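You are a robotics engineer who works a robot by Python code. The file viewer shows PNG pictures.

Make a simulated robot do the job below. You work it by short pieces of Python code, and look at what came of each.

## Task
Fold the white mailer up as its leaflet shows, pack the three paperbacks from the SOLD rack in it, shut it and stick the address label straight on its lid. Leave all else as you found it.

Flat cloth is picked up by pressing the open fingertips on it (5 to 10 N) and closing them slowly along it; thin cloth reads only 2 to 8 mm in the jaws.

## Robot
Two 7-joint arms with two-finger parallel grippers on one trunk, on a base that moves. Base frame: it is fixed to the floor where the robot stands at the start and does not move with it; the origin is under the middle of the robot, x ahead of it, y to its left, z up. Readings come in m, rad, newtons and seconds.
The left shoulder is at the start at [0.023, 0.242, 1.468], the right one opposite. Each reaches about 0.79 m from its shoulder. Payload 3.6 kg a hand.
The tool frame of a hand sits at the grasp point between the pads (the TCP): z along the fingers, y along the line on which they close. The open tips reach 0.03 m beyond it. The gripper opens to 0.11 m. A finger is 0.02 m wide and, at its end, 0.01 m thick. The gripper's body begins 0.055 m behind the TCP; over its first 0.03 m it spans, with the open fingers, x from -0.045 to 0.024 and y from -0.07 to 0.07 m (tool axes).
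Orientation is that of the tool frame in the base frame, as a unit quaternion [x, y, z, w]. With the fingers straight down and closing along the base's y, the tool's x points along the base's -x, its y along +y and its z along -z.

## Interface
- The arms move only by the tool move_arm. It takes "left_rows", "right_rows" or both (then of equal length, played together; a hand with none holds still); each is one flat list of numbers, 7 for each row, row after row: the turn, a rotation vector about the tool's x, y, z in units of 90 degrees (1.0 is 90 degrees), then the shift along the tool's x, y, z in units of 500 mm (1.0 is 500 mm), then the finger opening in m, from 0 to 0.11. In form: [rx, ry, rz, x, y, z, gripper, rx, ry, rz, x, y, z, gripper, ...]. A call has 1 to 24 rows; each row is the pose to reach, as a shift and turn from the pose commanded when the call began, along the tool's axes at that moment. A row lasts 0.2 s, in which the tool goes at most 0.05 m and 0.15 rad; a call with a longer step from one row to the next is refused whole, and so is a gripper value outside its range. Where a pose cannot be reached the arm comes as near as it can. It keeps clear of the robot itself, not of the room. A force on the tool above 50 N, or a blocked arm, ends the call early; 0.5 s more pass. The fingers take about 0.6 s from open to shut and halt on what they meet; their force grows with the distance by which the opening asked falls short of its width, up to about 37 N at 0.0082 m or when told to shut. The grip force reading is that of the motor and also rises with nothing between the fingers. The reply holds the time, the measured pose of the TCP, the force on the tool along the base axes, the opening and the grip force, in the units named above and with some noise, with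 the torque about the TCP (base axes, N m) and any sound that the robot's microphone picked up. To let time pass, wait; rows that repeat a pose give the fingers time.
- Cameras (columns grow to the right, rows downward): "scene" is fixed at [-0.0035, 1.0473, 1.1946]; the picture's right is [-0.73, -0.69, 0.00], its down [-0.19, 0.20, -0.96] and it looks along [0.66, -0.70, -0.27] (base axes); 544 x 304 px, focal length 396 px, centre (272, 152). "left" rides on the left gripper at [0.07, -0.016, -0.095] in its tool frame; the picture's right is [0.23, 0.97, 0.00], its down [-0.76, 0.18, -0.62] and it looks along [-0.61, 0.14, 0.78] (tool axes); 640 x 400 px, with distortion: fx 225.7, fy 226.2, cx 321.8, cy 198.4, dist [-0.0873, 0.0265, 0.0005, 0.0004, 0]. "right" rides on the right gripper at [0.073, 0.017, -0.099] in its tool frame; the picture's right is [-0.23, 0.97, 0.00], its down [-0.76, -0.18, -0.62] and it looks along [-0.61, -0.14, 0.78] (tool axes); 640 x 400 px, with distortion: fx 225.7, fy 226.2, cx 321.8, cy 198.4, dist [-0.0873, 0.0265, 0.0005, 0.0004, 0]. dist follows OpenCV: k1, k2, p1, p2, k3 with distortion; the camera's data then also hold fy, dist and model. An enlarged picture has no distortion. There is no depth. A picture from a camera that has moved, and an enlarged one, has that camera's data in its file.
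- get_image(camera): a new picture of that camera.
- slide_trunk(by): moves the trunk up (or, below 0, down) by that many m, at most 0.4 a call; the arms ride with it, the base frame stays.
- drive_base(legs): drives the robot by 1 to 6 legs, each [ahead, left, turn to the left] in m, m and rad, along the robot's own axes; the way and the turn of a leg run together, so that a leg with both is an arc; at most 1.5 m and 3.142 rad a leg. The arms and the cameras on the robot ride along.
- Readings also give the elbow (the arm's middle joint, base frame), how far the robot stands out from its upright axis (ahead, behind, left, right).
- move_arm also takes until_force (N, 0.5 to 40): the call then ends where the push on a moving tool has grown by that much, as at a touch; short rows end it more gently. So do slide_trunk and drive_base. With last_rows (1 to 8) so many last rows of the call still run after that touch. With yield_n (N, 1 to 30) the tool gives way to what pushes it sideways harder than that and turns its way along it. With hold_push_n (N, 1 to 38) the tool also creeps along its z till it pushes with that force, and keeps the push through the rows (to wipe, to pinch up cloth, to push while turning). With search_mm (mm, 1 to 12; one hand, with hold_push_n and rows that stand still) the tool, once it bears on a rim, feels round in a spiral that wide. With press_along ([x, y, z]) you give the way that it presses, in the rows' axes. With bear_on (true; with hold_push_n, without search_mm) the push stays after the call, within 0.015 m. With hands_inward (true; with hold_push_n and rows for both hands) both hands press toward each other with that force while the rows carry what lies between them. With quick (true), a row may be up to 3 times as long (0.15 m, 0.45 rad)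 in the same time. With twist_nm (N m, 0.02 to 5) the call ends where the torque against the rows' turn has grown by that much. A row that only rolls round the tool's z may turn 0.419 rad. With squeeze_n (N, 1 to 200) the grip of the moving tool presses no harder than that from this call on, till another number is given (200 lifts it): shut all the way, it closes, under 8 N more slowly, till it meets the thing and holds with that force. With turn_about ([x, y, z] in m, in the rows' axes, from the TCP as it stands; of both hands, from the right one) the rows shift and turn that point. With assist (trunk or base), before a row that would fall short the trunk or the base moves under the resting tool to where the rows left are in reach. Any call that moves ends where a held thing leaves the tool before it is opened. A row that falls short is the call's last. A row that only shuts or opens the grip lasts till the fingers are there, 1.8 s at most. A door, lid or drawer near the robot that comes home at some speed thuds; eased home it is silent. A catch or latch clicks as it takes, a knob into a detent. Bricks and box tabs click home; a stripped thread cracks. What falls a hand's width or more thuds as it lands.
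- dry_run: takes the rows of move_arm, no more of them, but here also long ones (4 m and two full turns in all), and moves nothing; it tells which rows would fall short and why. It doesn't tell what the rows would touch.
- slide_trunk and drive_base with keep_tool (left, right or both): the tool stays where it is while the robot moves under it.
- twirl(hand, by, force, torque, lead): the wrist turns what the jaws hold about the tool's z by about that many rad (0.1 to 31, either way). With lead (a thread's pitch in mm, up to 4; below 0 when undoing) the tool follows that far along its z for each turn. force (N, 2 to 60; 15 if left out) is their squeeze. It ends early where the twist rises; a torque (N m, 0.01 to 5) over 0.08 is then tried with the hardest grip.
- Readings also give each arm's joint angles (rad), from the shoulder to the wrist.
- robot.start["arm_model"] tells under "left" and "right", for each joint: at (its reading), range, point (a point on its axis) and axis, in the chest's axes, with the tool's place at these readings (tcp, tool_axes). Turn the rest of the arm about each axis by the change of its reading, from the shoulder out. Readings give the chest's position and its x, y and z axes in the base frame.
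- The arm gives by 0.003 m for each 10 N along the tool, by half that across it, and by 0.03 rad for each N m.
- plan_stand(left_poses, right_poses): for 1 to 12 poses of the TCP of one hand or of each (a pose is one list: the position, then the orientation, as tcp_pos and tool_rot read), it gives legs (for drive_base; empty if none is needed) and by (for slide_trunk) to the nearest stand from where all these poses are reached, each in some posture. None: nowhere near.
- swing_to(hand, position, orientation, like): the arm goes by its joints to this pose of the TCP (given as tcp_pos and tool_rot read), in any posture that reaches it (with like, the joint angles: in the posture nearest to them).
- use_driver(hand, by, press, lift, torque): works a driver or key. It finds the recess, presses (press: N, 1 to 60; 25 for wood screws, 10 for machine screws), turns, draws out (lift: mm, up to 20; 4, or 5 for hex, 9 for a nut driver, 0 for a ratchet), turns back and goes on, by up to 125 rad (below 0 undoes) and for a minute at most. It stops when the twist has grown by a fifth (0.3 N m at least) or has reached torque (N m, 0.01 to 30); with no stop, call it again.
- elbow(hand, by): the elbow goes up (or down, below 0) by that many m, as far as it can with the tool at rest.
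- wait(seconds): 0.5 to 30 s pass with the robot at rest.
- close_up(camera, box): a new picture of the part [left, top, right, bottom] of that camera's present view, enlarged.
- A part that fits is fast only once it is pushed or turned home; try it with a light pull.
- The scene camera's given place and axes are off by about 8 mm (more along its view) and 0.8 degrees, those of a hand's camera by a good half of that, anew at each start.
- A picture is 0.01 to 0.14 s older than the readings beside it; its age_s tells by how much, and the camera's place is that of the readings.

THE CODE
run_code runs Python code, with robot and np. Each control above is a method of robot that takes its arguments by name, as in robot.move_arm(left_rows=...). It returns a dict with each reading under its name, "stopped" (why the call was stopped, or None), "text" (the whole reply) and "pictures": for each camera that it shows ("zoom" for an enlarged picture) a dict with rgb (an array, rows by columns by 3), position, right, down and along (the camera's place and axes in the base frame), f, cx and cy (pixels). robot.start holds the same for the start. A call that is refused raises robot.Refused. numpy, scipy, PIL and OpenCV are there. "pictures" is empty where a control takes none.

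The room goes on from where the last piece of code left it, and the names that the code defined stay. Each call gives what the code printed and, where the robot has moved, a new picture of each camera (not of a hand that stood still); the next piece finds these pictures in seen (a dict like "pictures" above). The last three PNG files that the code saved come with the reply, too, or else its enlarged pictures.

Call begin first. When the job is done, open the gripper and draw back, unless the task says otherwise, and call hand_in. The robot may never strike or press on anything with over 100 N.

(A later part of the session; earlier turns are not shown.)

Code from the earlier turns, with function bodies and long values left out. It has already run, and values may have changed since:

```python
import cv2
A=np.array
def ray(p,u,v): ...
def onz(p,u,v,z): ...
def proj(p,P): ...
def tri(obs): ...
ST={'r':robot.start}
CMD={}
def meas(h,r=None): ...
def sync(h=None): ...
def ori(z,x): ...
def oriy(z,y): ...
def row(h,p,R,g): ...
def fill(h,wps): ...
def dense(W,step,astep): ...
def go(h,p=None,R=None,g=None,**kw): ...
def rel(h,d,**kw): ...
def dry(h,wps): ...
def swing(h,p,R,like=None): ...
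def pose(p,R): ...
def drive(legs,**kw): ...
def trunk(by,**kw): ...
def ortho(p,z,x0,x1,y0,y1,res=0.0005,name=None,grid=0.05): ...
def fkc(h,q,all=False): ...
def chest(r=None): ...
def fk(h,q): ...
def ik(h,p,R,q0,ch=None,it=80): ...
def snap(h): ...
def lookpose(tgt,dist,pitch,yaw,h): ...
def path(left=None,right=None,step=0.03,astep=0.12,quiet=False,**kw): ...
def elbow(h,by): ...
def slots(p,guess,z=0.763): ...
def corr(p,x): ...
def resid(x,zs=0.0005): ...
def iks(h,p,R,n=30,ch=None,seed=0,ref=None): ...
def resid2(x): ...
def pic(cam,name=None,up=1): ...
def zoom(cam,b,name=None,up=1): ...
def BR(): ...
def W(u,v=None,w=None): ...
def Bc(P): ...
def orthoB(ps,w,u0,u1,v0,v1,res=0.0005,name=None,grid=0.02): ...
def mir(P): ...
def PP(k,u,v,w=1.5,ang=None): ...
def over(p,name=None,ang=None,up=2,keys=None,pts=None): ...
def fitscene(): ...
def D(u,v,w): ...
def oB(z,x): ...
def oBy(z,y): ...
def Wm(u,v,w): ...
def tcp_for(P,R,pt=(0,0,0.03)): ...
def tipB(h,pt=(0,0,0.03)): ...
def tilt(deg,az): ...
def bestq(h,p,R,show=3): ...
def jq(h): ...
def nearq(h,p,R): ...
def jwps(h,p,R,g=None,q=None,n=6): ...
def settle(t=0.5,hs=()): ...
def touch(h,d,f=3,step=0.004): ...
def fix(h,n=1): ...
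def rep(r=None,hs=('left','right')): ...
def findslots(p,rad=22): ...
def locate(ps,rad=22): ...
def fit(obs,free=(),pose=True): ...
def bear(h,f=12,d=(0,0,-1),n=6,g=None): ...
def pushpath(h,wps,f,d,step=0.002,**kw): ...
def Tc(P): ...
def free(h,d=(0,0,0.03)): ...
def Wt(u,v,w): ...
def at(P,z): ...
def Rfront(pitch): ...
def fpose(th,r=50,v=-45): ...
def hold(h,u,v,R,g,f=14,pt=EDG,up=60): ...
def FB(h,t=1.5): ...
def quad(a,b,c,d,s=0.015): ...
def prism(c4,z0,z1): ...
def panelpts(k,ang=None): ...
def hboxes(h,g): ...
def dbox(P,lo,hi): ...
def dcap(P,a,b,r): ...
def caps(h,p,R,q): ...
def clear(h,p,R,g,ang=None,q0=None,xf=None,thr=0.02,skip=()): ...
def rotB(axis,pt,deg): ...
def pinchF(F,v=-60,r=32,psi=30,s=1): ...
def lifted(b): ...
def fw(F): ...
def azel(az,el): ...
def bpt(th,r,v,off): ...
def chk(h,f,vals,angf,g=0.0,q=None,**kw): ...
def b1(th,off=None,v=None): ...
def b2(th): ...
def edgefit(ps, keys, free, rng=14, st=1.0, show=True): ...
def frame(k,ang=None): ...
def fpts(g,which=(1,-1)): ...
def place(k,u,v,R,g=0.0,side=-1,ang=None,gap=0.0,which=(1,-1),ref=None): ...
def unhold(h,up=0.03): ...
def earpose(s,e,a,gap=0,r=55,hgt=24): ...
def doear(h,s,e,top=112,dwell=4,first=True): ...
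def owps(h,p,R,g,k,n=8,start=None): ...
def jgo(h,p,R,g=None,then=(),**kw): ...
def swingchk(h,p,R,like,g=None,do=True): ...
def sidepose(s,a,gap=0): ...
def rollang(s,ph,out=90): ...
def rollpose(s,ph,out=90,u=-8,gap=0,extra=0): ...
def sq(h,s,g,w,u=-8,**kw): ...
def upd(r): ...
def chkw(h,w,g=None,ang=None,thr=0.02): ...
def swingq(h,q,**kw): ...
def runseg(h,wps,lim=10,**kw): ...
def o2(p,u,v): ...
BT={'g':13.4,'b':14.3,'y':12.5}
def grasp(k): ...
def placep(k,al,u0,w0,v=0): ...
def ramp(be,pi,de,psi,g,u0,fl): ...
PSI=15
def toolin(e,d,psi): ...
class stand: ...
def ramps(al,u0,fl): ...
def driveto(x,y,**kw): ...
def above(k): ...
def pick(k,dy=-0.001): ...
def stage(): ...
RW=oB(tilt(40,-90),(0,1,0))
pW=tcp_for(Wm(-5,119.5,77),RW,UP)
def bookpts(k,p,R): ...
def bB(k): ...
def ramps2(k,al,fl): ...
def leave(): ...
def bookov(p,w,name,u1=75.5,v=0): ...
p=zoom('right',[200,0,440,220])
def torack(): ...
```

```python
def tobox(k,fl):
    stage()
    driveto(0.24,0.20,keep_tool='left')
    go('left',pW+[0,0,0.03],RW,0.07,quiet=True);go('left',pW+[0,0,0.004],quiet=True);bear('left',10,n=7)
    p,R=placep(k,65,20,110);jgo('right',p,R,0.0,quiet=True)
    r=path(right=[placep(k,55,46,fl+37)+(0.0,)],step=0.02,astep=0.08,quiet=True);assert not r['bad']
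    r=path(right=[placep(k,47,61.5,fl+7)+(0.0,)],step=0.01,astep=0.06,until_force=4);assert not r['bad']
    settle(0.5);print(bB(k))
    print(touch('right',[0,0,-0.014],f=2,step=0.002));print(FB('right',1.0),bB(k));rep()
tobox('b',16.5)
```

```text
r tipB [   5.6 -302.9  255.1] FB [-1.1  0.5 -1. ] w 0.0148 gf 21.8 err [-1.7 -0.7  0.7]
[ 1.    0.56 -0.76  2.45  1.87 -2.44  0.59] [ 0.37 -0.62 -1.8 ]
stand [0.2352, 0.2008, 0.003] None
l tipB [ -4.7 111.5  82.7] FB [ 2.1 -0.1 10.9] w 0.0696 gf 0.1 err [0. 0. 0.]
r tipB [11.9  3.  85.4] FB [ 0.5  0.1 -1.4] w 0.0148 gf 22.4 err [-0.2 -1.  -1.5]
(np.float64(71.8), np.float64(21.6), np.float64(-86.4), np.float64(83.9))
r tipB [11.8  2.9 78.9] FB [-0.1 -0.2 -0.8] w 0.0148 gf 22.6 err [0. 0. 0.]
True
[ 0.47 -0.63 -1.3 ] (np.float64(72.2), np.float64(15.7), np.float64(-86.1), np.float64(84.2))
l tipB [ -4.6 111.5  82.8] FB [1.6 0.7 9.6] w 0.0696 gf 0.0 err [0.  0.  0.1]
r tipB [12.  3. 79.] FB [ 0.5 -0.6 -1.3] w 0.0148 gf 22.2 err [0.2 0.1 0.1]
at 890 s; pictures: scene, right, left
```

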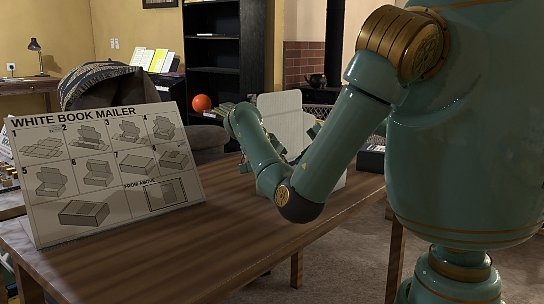

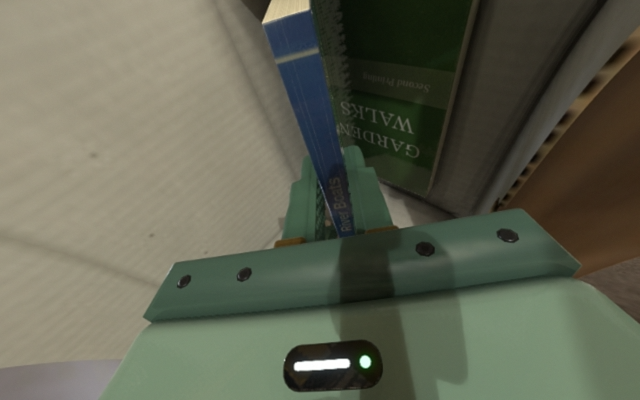

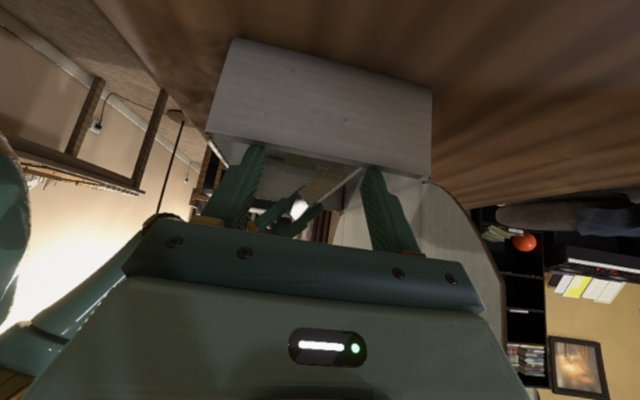

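```python
def lay(k,fl):
    Wp=ramps2(k,47,fl)
    ok=runseg('right',Wp[:2],lim=6,step=0.004,astep=0.04,);assert ok
    for i,w in enumerate(Wp[2:5]):
        ok=runseg('right',[w],lim=6,step=0.004,astep=0.04);assert ok
    pic('right','z1.png')
    leave()
    p=zoom('right',[200,0,440,220]);orthoB(p,(fl+BT[k])/1000,-0.1,0.1,-0.13,0.13,res=0.0003,name='z0.png')
lay('b',16.5)
```

```text
r tipB [13.3 -0.3 90.4] FB [-0.7  0.  -0.5] w 0.0502 gf 0.1 err [-1.3 -1.5  0.7]
r tipB [10.5  0.2 82.4] FB [-0.6 -0.7 -0.9] w 0.0703 gf 0.1 err [0.  0.3 0.5]
r tipB [ 9.   0.9 64.6] FB [-1.5 -0.6  0.1] w 0.0858 gf 0.6 err [-0.4  1.1  0.7]
r tipB [10.3  0.6 41.1] FB [-0.3 -1.2 -0.4] w 0.0951 gf 0.0 err [-1.   0.6  1. ]
[-1.21 -0.14  0.9 ]
l tipB [ -4.8 111.5  82.8] FB [ 2.3  0.4 10.3] w 0.0696 gf 0.1 err [-0.2  0.   0.1]
r tipB [-41.8  -0.3 173.8] FB [-0.1  1.  -0.2] w 0.05 gf 0.1 err [-0.8 -0.2 -0.3]
at 905 s; pictures: scene, right, z1.png, z0.png
```

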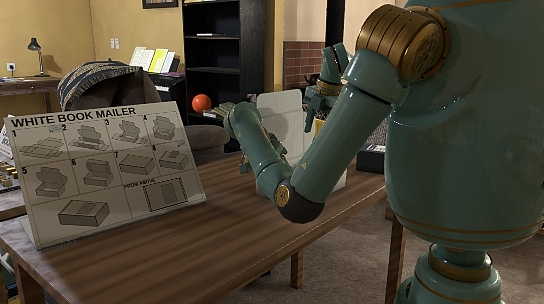

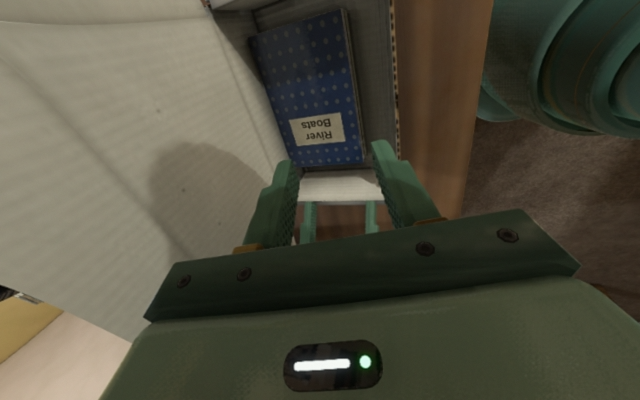

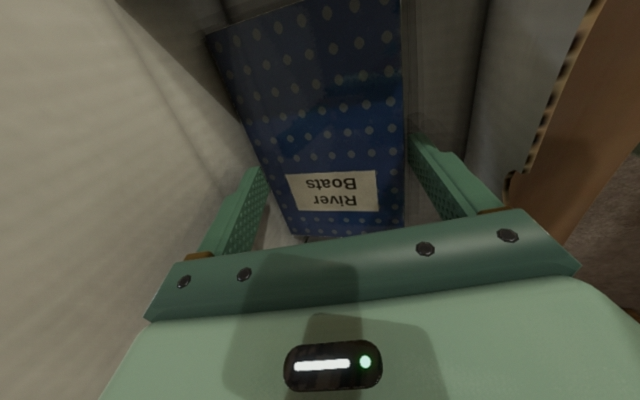

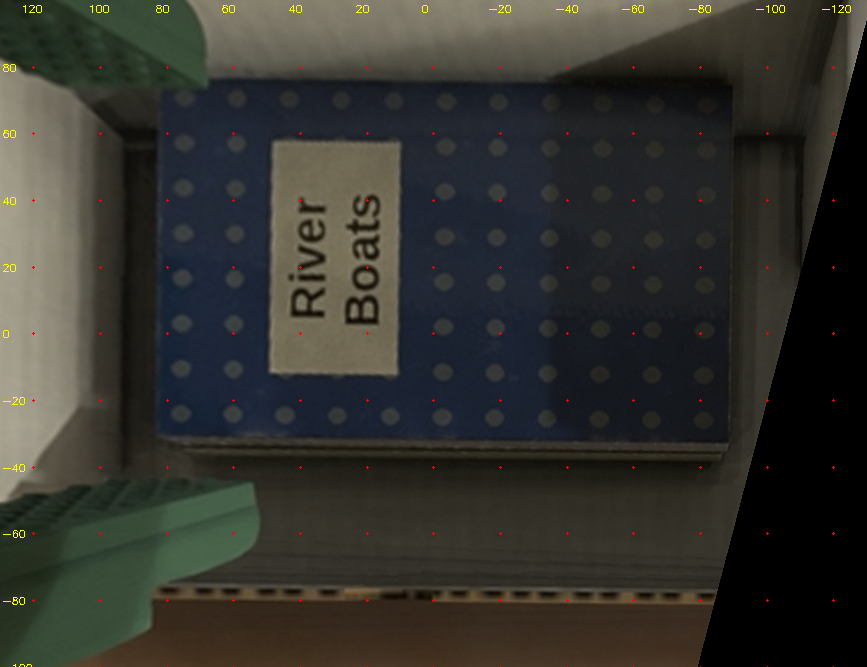

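```python
torack();above('y')
```

```text
l tipB [ -4.7 111.6  83. ] FB [ 1.3 -0.1  2.9] w 0.0704 gf 0.2 err [0. 0. 0.]
stand [0.3186, -0.0244, -0.002] None
l tipB [ -5.7 115.8 122. ] FB [0.  0.3 0.4] w 0.0704 gf 0.1 err [0. 0. 0.]
r tipB [  -2.2 -390.   213.5] FB [-0.2 -0.2 -0.3] w 0.026 gf 0.0 err [0. 0. 0.]
[ 0.1   0.78  0.2   1.93  2.27 -2.15 -0.47] [ 0.97  0.92 -0.72  2.28  2.06 -2.1   0.2 ]
r tipB [ 257.9 -460.7  134.4] FB [-0.3 -0.1  0.1] w 0.026 gf 0.0 err [-0.5 -0.8  0.9]
at 922 s; pictures: scene, right, left, z0.png
```

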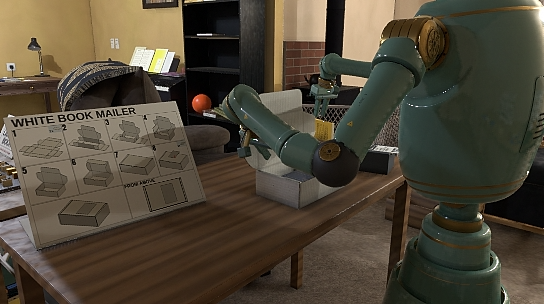

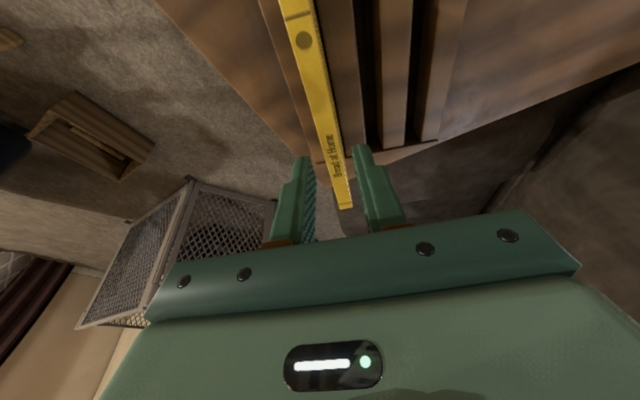

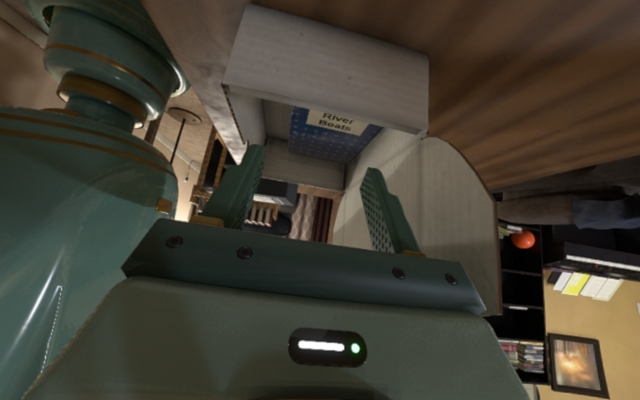

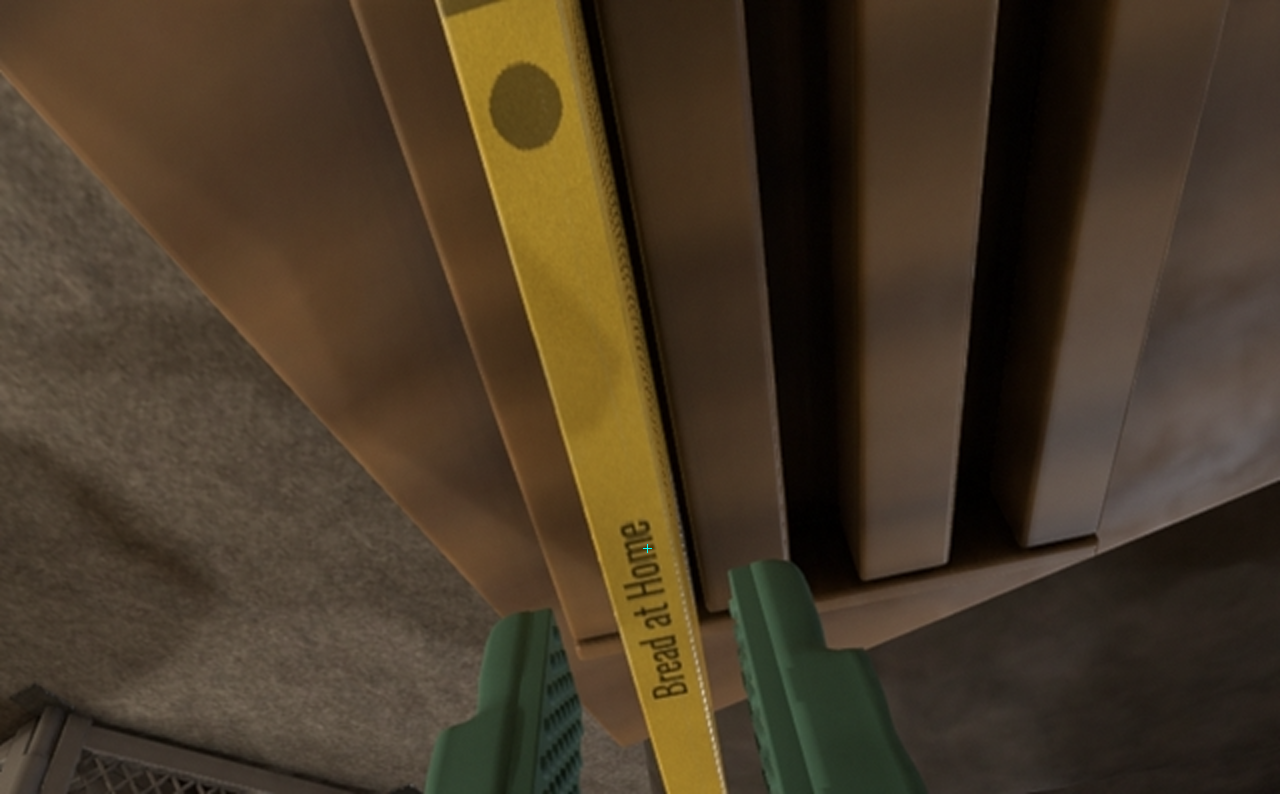

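```python
pick('y',dy=-0.0012);rep(hs=['right']);pic('right','z2.png')
assert 0.011<ST['r']['right_grip_width']<0.015
tobox('y',31)
```

```text
r tipB [ 260.1 -462.3   89.6] FB [0.5 1.2 0.3] w 0.026 gf 0.1 err [ 2.1 -1.   1.1]
r tipB [ 259.7 -460.5   90.9] FB [0.3 0.9 1.4] w 0.0129 gf 19.5 err [1.7 0.7 2.4]
r tipB [ 258.5 -460.5  109.8] FB [ 0.2 -0.3 -1.9] w 0.0129 gf 18.9 err [0.5 0.7 1.3]
[ 0.36 -0.72 -1.4 ]
r tipB [ 259.  -461.5  209.2] FB [-0.2 -0.9 -1.7] w 0.0129 gf 19.1 err [ 1.  -0.2  0.7]
[-0.33 -0.58 -0.7 ]
r tipB [ 259.2 -461.2  208.8] FB [-0.3 -0.6 -0.7] w 0.0129 gf 19.4 err [1.2 0.1 0.3]
r tipB [   7.1 -302.5  254.9] FB [ 0.3  0.5 -1.4] w 0.0129 gf 19.6 err [-0.2 -0.2  0.5]
[ 1.11  0.67 -0.87  2.46  1.8  -2.22  0.53] [ 0.8  -0.04 -1.4 ]
stand [0.2423, 0.1964, 0.0] None
l tipB [ -5.1 113.6  83.5] FB [ 0.8 -0.7 10.7] w 0.0703 gf 0.1 err [0. 0. 0.]
r tipB [11.7  5.8 98.1] FB [ 1.  -0.3 -2.2] w 0.0129 gf 19.3 err [ 0.   1.9 -2.7]
(np.float64(70.9), np.float64(35.6), np.float64(-83.4), np.float64(86.8))
r tipB [10.5  5.2 95.6] FB [-0.7  0.1 -0.9] w 0.0129 gf 19.3 err [0. 0. 0.]
True
[-0.2  -0.09 -1.6 ] (np.float64(70.0), np.float64(32.9), np.float64(-83.9), np.float64(86.2))
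l tipB [ -5.  113.6  83.4] FB [ 0.1 -1.3  9.9] w 0.0703 gf 0.0 err [ 0.   0.1 -0.1]
r tipB [10.7  5.2 95.7] FB [-0.2 -0.1 -1.6] w 0.0129 gf 18.8 err [0.2 0.1 0.1]
at 953 s; pictures: scene, right, left, z2.png
```

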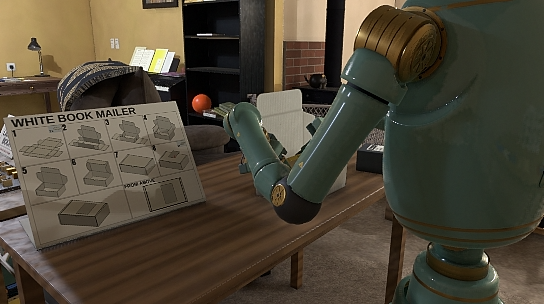

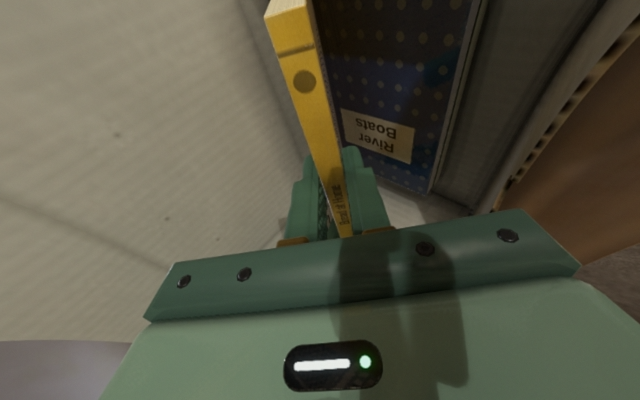

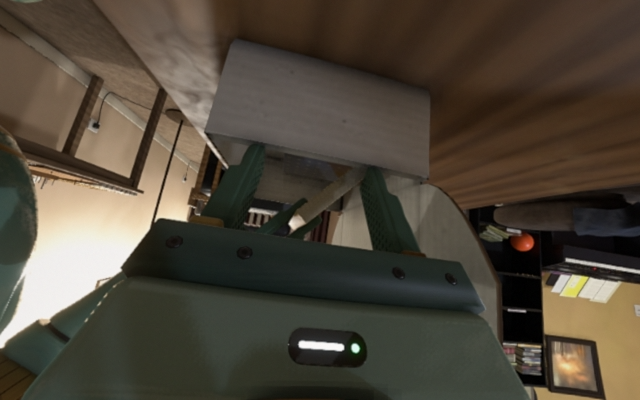

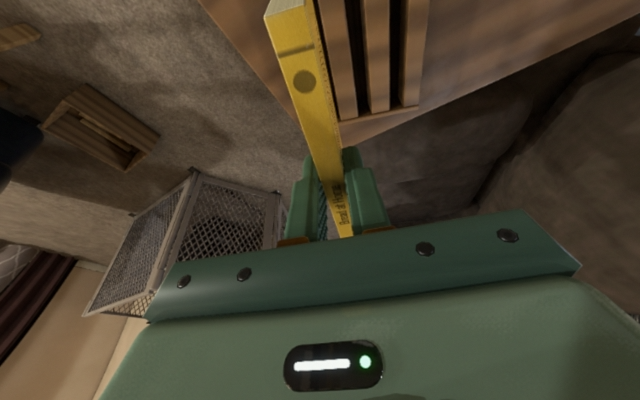

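```python
lay('y',32)
```

```text
r tipB [ 17.4   1.1 103.6] FB [-0.5 -0.2 -1. ] w 0.05 gf 0.0 err [ 1.5 -0.1 -1.6]
r tipB [13.1 -0.2 97.4] FB [ 0.3  0.7 -0.8] w 0.0696 gf 0.8 err [ 1.7 -0.1  0. ]
r tipB [11.9 -0.  78.7] FB [-1.   0.6 -0.6] w 0.085 gf 0.7 err [ 2.   0.  -0.7]
r tipB [13.8  0.5 57.7] FB [-0.7 -0.8  4.4] w 0.0946 gf 0.1 err [2.3 0.6 2.1]
[-0.69  0.24  0.6 ]
l tipB [ -5.1 113.6  83.4] FB [ 0.6 -0.9 11.3] w 0.0703 gf 0.0 err [-0.1  0.1 -0.1]
r tipB [-39.   -0.5 188.3] FB [-0.  -0.6 -1.1] w 0.0504 gf 0.1 err [ 1.4 -0.3 -1.3]
at 967 s; pictures: scene, right, z1.png, z0.png
```

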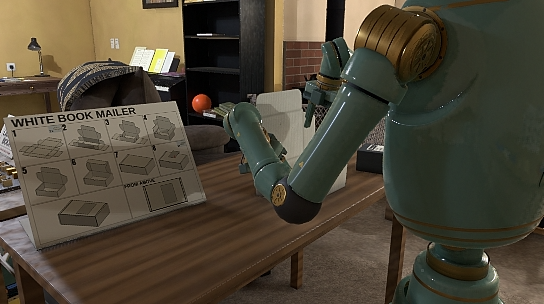

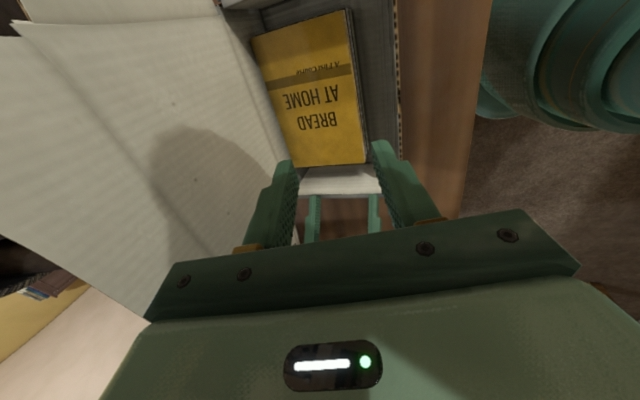

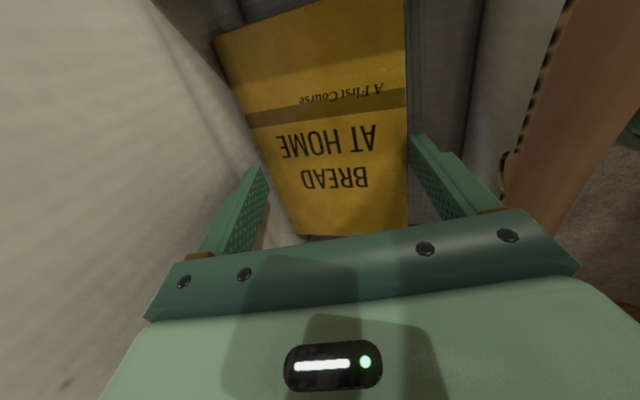

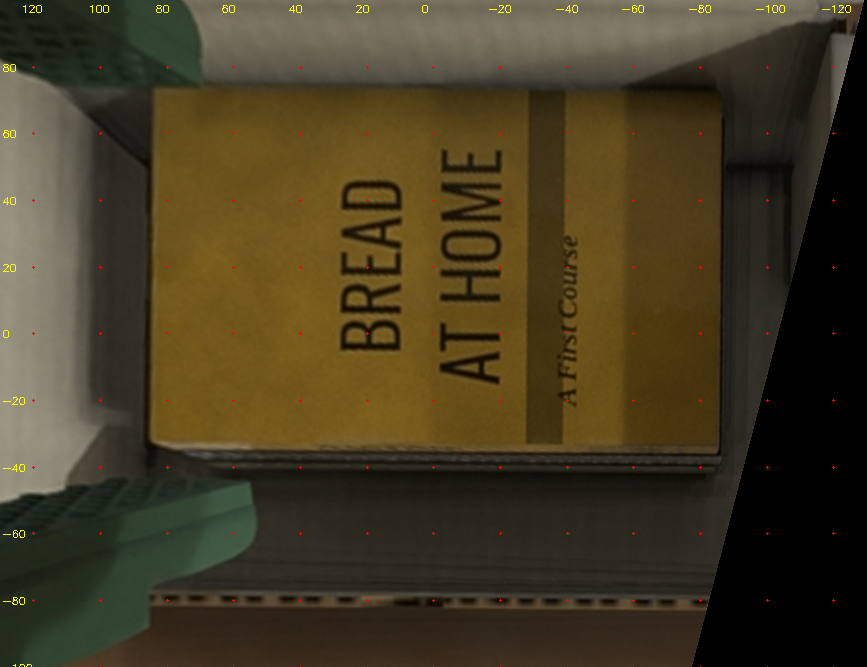

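```python
zoom('scene',[65,145,200,200],'z0.png',2);zoom('scene',[110,172,205,225],'z1.png',2);zoom('scene',[20,160,130,240],'z2.png',2)
```

```text
at 967 s; pictures: z0.png, z1.png, z2.png
```

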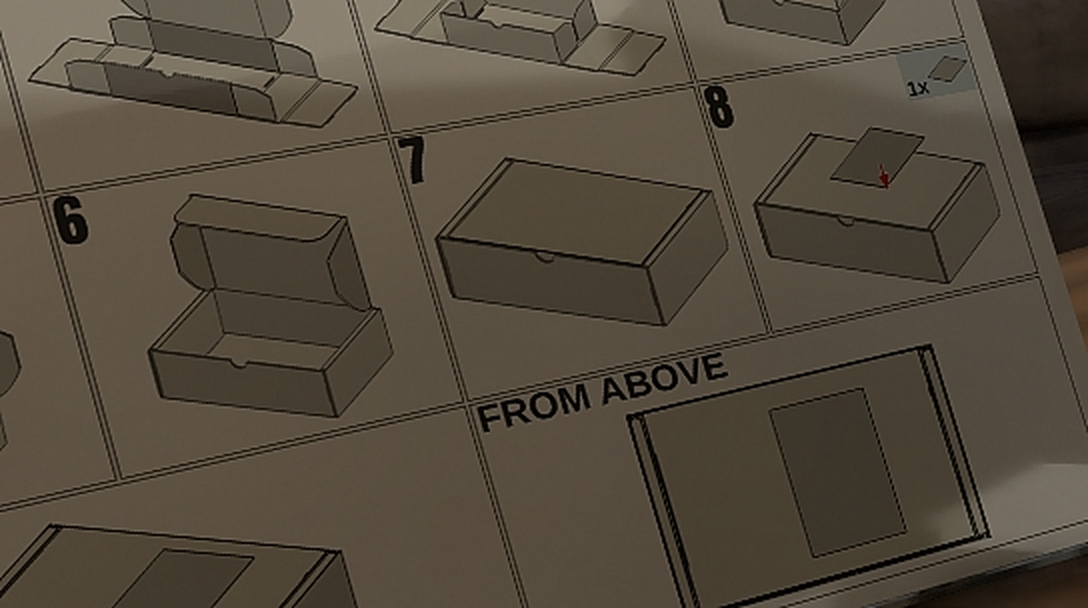

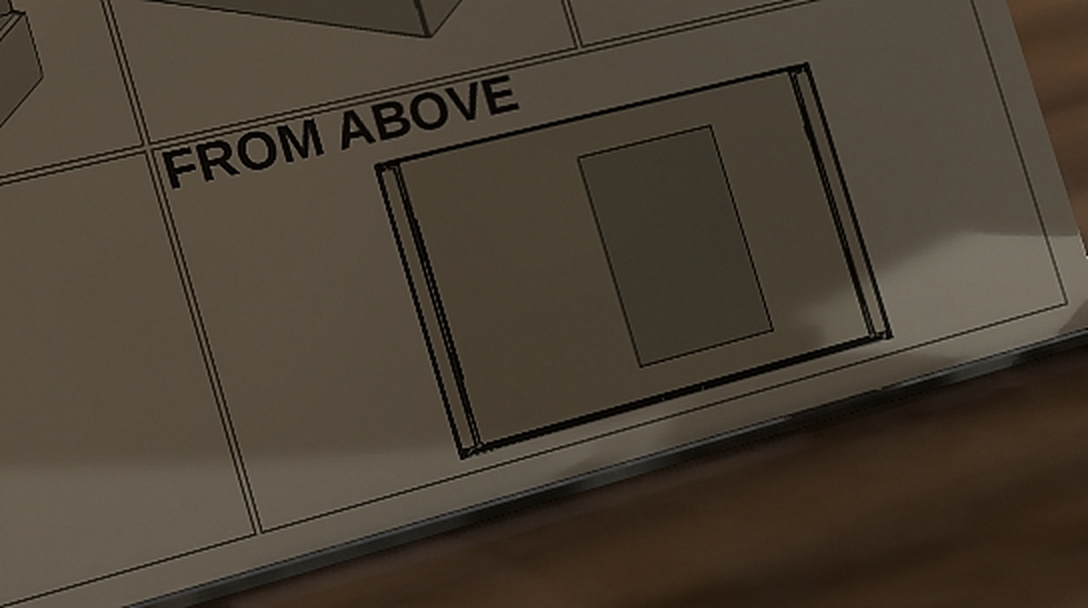

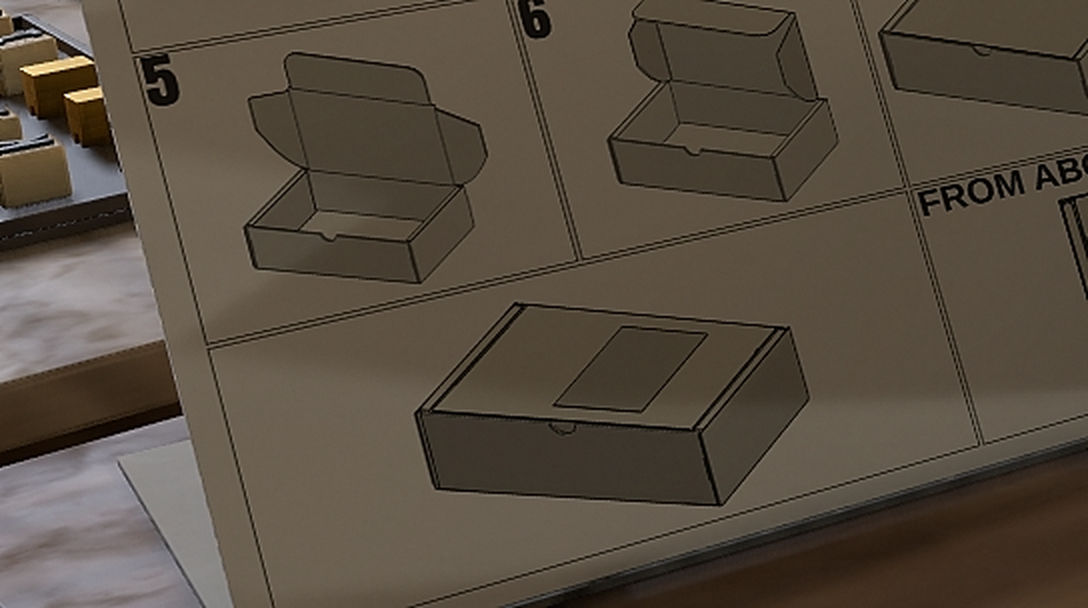

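```python
src=np.float32([[376,166],[808,63],[891,337],[462,459]]);dst=np.float32([[78.5,123.5],[78.5,-123.5],[-78.5,-123.5],[-78.5,123.5]])
H=cv2.getPerspectiveTransform(src,dst)
L=cv2.perspectiveTransform(np.float32([[[578,157],[710,125],[773,330],[641,367]]]),H)[0];print(L.round(1),L.mean(0))
p=pic('right');over(p,'z0.png');p=pic('left');over(p,'z1.png')
```

```text
[[ 58.2  18.1]
 [ 58.1 -58.2]
 [-57.6 -59. ]
 [-57.7  17.9]] [  0.2663 -20.2903]
at 967 s; pictures: z0.png, z1.png
```

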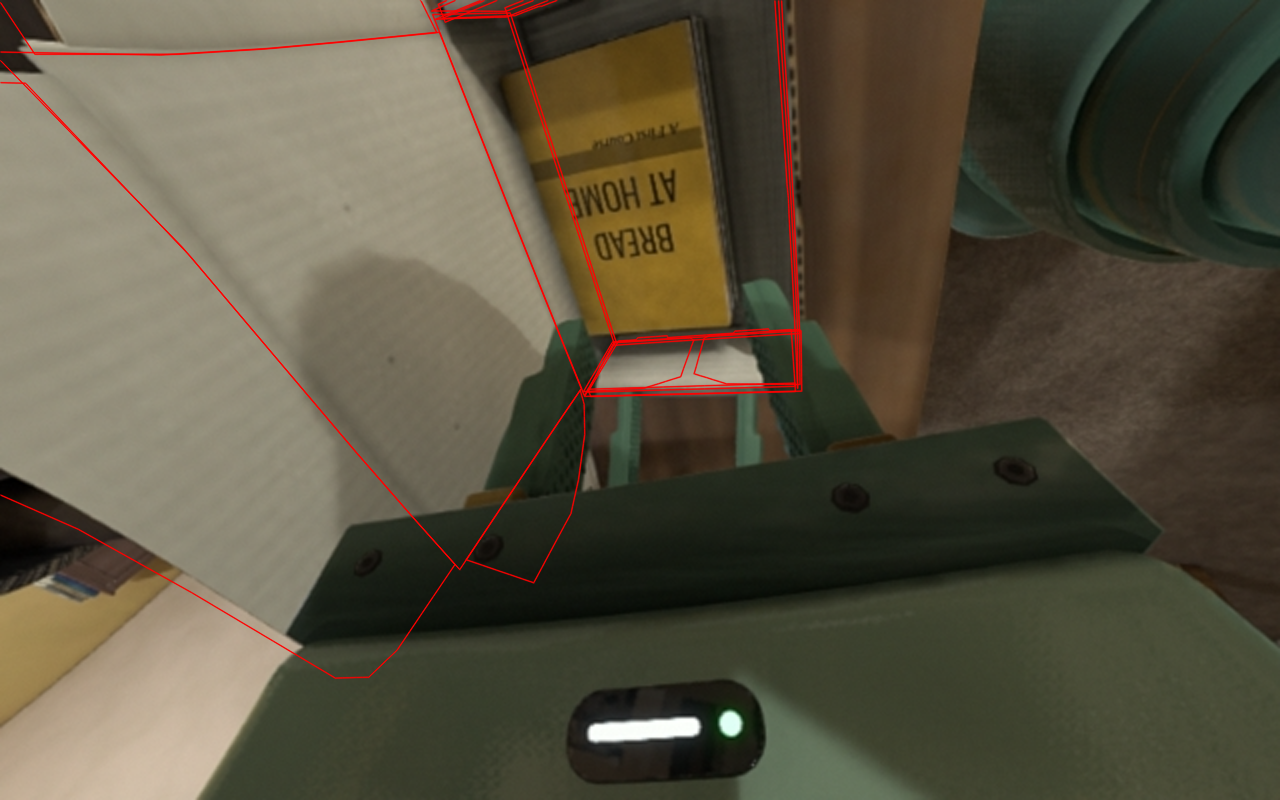

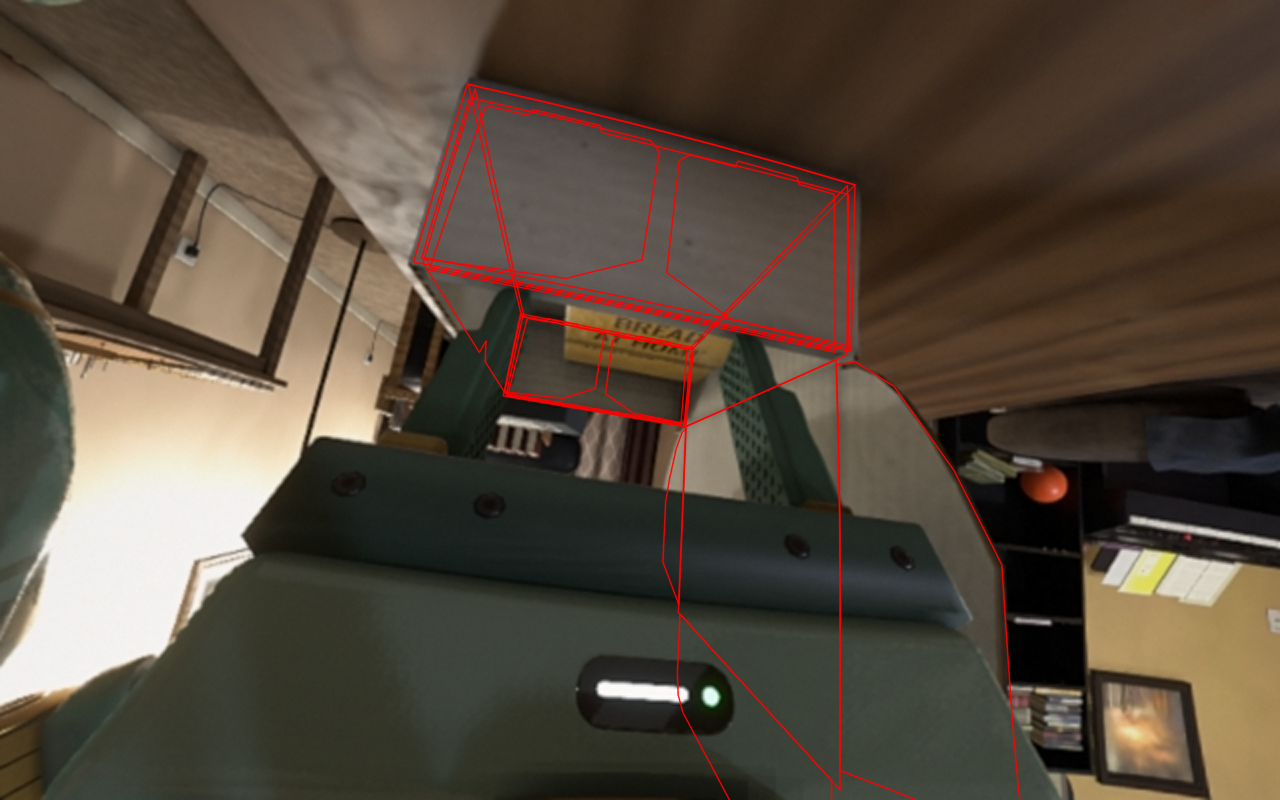

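```python
def fork(k,u,v,zd,sg,ang):
    # zd: tool z in flat coords (du,dv); sg: sign of tool y along panel normal
    o,M=frame(k,ang);z=M@A([zd[0],zd[1],0.]);z/=np.linalg.norm(z)
    R=oriy(z,sg*M[:,2]);return o+M@A([u/1000,v/1000,0]),R
for psi in (35,55,75):
  for sg in (1,-1):
    print('tuck psi',psi,'sg',sg)
    zd=(-np.cos(np.radians(psi)),np.sin(np.radians(psi)))
    f=lambda a:fork('tuck',348,-85,zd,sg,{'tuck':a})
    p,R=f(0);print('x',BR().inv().apply(R.apply([1,0,0])).round(2))
    q=nearq('right',p,R)
    if q is None: print('none');continue
    chk('right',f,[0,25,50,75,100],lambda a:{'tuck':a},g=0.006,q=q,skip=('tuck',))
print(jq('right'))
```

```text
tuck psi 35 sg 1
x [-0.05 -0.82 -0.57]
r 0 [ 1.21  0.31 -0.59  1.27  2.2  -2.28 -0.05] [ 0.59 -0.12  1.07] []
r 25 [ 0.93  0.34 -0.4   1.74  1.78 -2.08 -0.28] [ 0.54 -0.14  1.  ] []
r 50 [ 0.61  0.24 -0.23  2.05  1.33 -1.8  -0.72] [ 0.48 -0.11  0.93] []
r 75 [ 0.31  0.16 -0.15  2.15  1.04 -1.25 -1.38] [ 0.39 -0.09  0.89] []
r 100 [ 0.17  0.28 -0.26  2.01  1.22 -0.48 -2.23] [ 0.35 -0.12  0.89] []
tuck psi 35 sg -1
x [0.05 0.82 0.57]
r 0 [ 1.35  0.45 -0.91  1.28  2.28 -1.96  2.92] [ 0.59 -0.16  1.1 ] ['lim[ 1.35  0.45 -0.91  1.28  2.28 -1.96  2.92]']
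r 25 [ 1.12  0.59 -0.77  1.74  1.82 -1.65  2.78] [ 0.55 -0.2   1.06] []
r 50 [ 0.82  0.65 -0.64  2.05  1.32 -1.32  2.55] [ 0.49 -0.22  1.  ] []
r 75 [ 0.49  0.63 -0.55  2.15  0.81 -0.84  2.19] [ 0.43 -0.22  0.95] []
r 100 [ 0.31  0.58 -0.55  2.01  0.41 -0.18  1.78] [ 0.38 -0.2   0.93] []
tuck psi 55 sg 1
x [-0.07 -0.57 -0.82]
r 0 [ 1.06  0.31 -0.39  1.27  2.24 -2.11 -0.25] [ 0.57 -0.13  1.03] []
r 25 [ 0.82  0.29 -0.22  1.64  1.95 -1.95 -0.56] [ 0.53 -0.13  0.97] []
r 50 [ 0.59  0.17 -0.05  1.87  1.7  -1.8  -1.02] [ 0.47 -0.09  0.93] []
r 75 [ 0.39 -0.    0.1   1.94  1.61 -1.63 -1.66] [ 0.42 -0.05  0.9 ] []
r 100 [ 0.3  -0.13  0.21  1.84  1.77 -1.51 -2.38] [ 0.39 -0.01  0.89] []
tuck psi 55 sg -1
x [0.07 0.57 0.82]
r 0 [ 1.17  0.47 -0.71  1.27  2.35 -1.81  2.72] [ 0.57 -0.17  1.06] []
r 25 [ 0.94  0.55 -0.56  1.64  2.03 -1.54  2.44] [ 0.53 -0.19  1.02] []
r 50 [ 0.68  0.54 -0.39  1.87  1.75 -1.3   2.05] [ 0.48 -0.19  0.97] []
r 75 [ 0.43  0.43 -0.25  1.94  1.64 -1.07  1.45] [ 0.42 -0.17  0.92] []
r 100 [ 0.29  0.28 -0.15  1.84  1.87 -0.97  0.63] [ 0.39 -0.13  0.9 ] []
tuck psi 75 sg 1
x [-0.08 -0.26 -0.96]
r 0 [ 0.93  0.27 -0.25  1.22  2.34 -1.97 -0.45] [ 0.55 -0.12  1.  ] ['cam~dR:18']
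r 25 [ 0.78  0.23 -0.11  1.46  2.2  -1.92 -0.8 ] [ 0.52 -0.11  0.96] ['cam~dR:18']
r 50 [ 0.64  0.14  0.03  1.6   2.1  -1.91 -1.22] [ 0.49 -0.09  0.93] ['cam~dR:16']
r 75 [ 0.54  0.01  0.16  1.65  2.06 -1.94 -1.7 ] [ 0.46 -0.05  0.91] ['cam~dR:13']
r 100 [ 0.51 -0.09  0.28  1.58  2.1  -2.01 -2.22] [ 0.45 -0.02  0.91] ['cam~dR:9']
tuck psi 75 sg -1
x [0.08 0.26 0.96]
r 0 [ 0.97  0.36 -0.4   1.22  2.41 -1.82  2.6 ] [ 0.55 -0.14  1.01] []
r 25 [ 0.8   0.35 -0.26  1.46  2.25 -1.74  2.25] [ 0.52 -0.14  0.97] []
r 50 [ 0.64  0.28 -0.12  1.6   2.14 -1.7   1.83] [ 0.48 -0.13  0.94] []
r 75 [ 0.53  0.16  0.01  1.65  2.09 -1.73  1.35] [ 0.46 -0.09  0.92] []
r 100 [ 0.48  0.05  0.13  1.58  2.13 -1.8   0.83] [ 0.44 -0.06  0.91] ['bump~dR:12']
[ 1.285  0.298 -1.237  2.026  1.943 -2.452  0.841]
at 967 s; pictures: none, as the robot has not moved
```

```python
def route(h,wps,ang=None,skip=(),thr=0.02,show=True):
    # check a list of waypoints (with owps turning), return dense list
    out=[];cur=CMD[h][:2];q=jq(h);bad=[]
    for p,R,g in wps:
        w=owps(h,p,R,g,0,n=6,start=cur);out+=w;cur=(A(p),R)
    for i,(p,R,g) in enumerate(out):
        q,o=clear(h,p,R,g,ang=ang,q0=q,skip=skip,thr=thr)
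        if o: bad.append((i,o))
    if show: print('end q',q.round(2),bad,dry(h,out[1::2][-24:]) if len(out)>24 else dry(h,out))
    return out,bad
psi=58;zdT=(-np.cos(np.radians(psi)),np.sin(np.radians(psi)))
fT=lambda a:fork('tuck',348,-85,zdT,1,{'tuck':a})
p,R=fT(0);pre=p+R.apply([0,0,-0.065])
p0,R0,_=CMD['right']
w,bad=route('right',[(p0+D(-0.01,-0.12,0.10),R0,0.035),(pre+D(-0.09,-0.03,0.03),R,0.035),(pre,R,0.035)])
if not bad:
    path(right=w,step=0.04,astep=0.14);settle(0.5)
    over(pic('right'),'z0.png')
```

```text
end q [ 1.13  0.41 -0.37  1.21  2.42 -2.19 -0.24] [] every row is in reach
r tipB [  98.6 -114.   289.4] FB [0.8 0.9 0. ] w 0.0352 gf 0.1 err [ 1.   0.7 -0.7]
at 973 s; pictures: scene, right, z0.png
```

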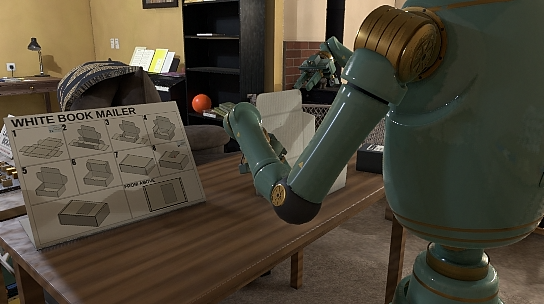

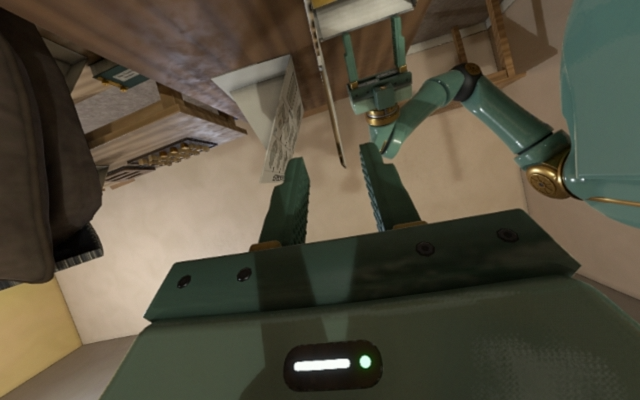

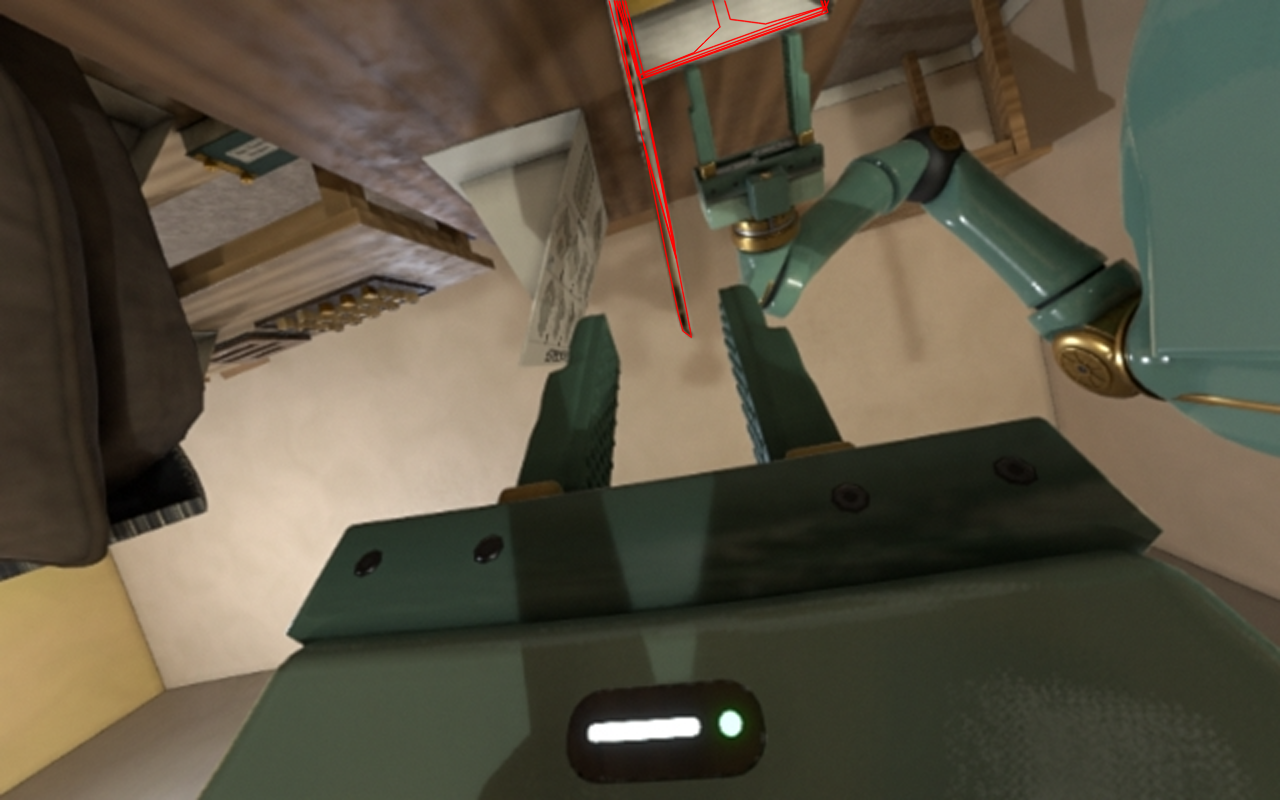

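```python
p,R=fT(0)
r=go('right',p,R,step=0.015,until_force=4);assert not r['bad']
go('right',g=0.0045,squeeze_n=25,quiet=True);settle(0.8,['right'])
ok=runseg('right',[fT(a)+(0.0045,) for a in (10,20,30,40,50)],astep=0.06);rep();print(ok,ST['r']['right_ft_torque'])
over(pic('right'),'z0.png',ang={'tuck':50});over(zoom('scene',[220,70,400,200]),'z1.png',ang={'tuck':50})
```

```text
r tipB [ 95.7 -59.2 256. ] FB [-0.2 -0.1  0.3] w 0.0352 gf 0.1 err [1.  0.5 0.1]
r tipB [ 96.  -60.2 254.6] FB [-1.  -0.1  0.3] w 0.0048 gf 0.1 err [ 1.4 -0.5 -1.2]
r tipB [ 71.7 -61.2 247. ] FB [-1.8 -1.1  3.6] w 0.0058 gf 5.5 err [ 1.  -1.5 -0.1]
l tipB [ -5.1 113.7  83.4] FB [ 1.9 -0.6  9.7] w 0.0703 gf 0.1 err [-0.1  0.2 -0.1]
r tipB [ 71.7 -61.2 247. ] FB [-1.8 -1.1  3.6] w 0.0058 gf 5.5 err [ 1.  -1.5 -0.1]
True [-0.15, 0.24, 0.11]
at 982 s; pictures: scene, right, z0.png, z1.png
```

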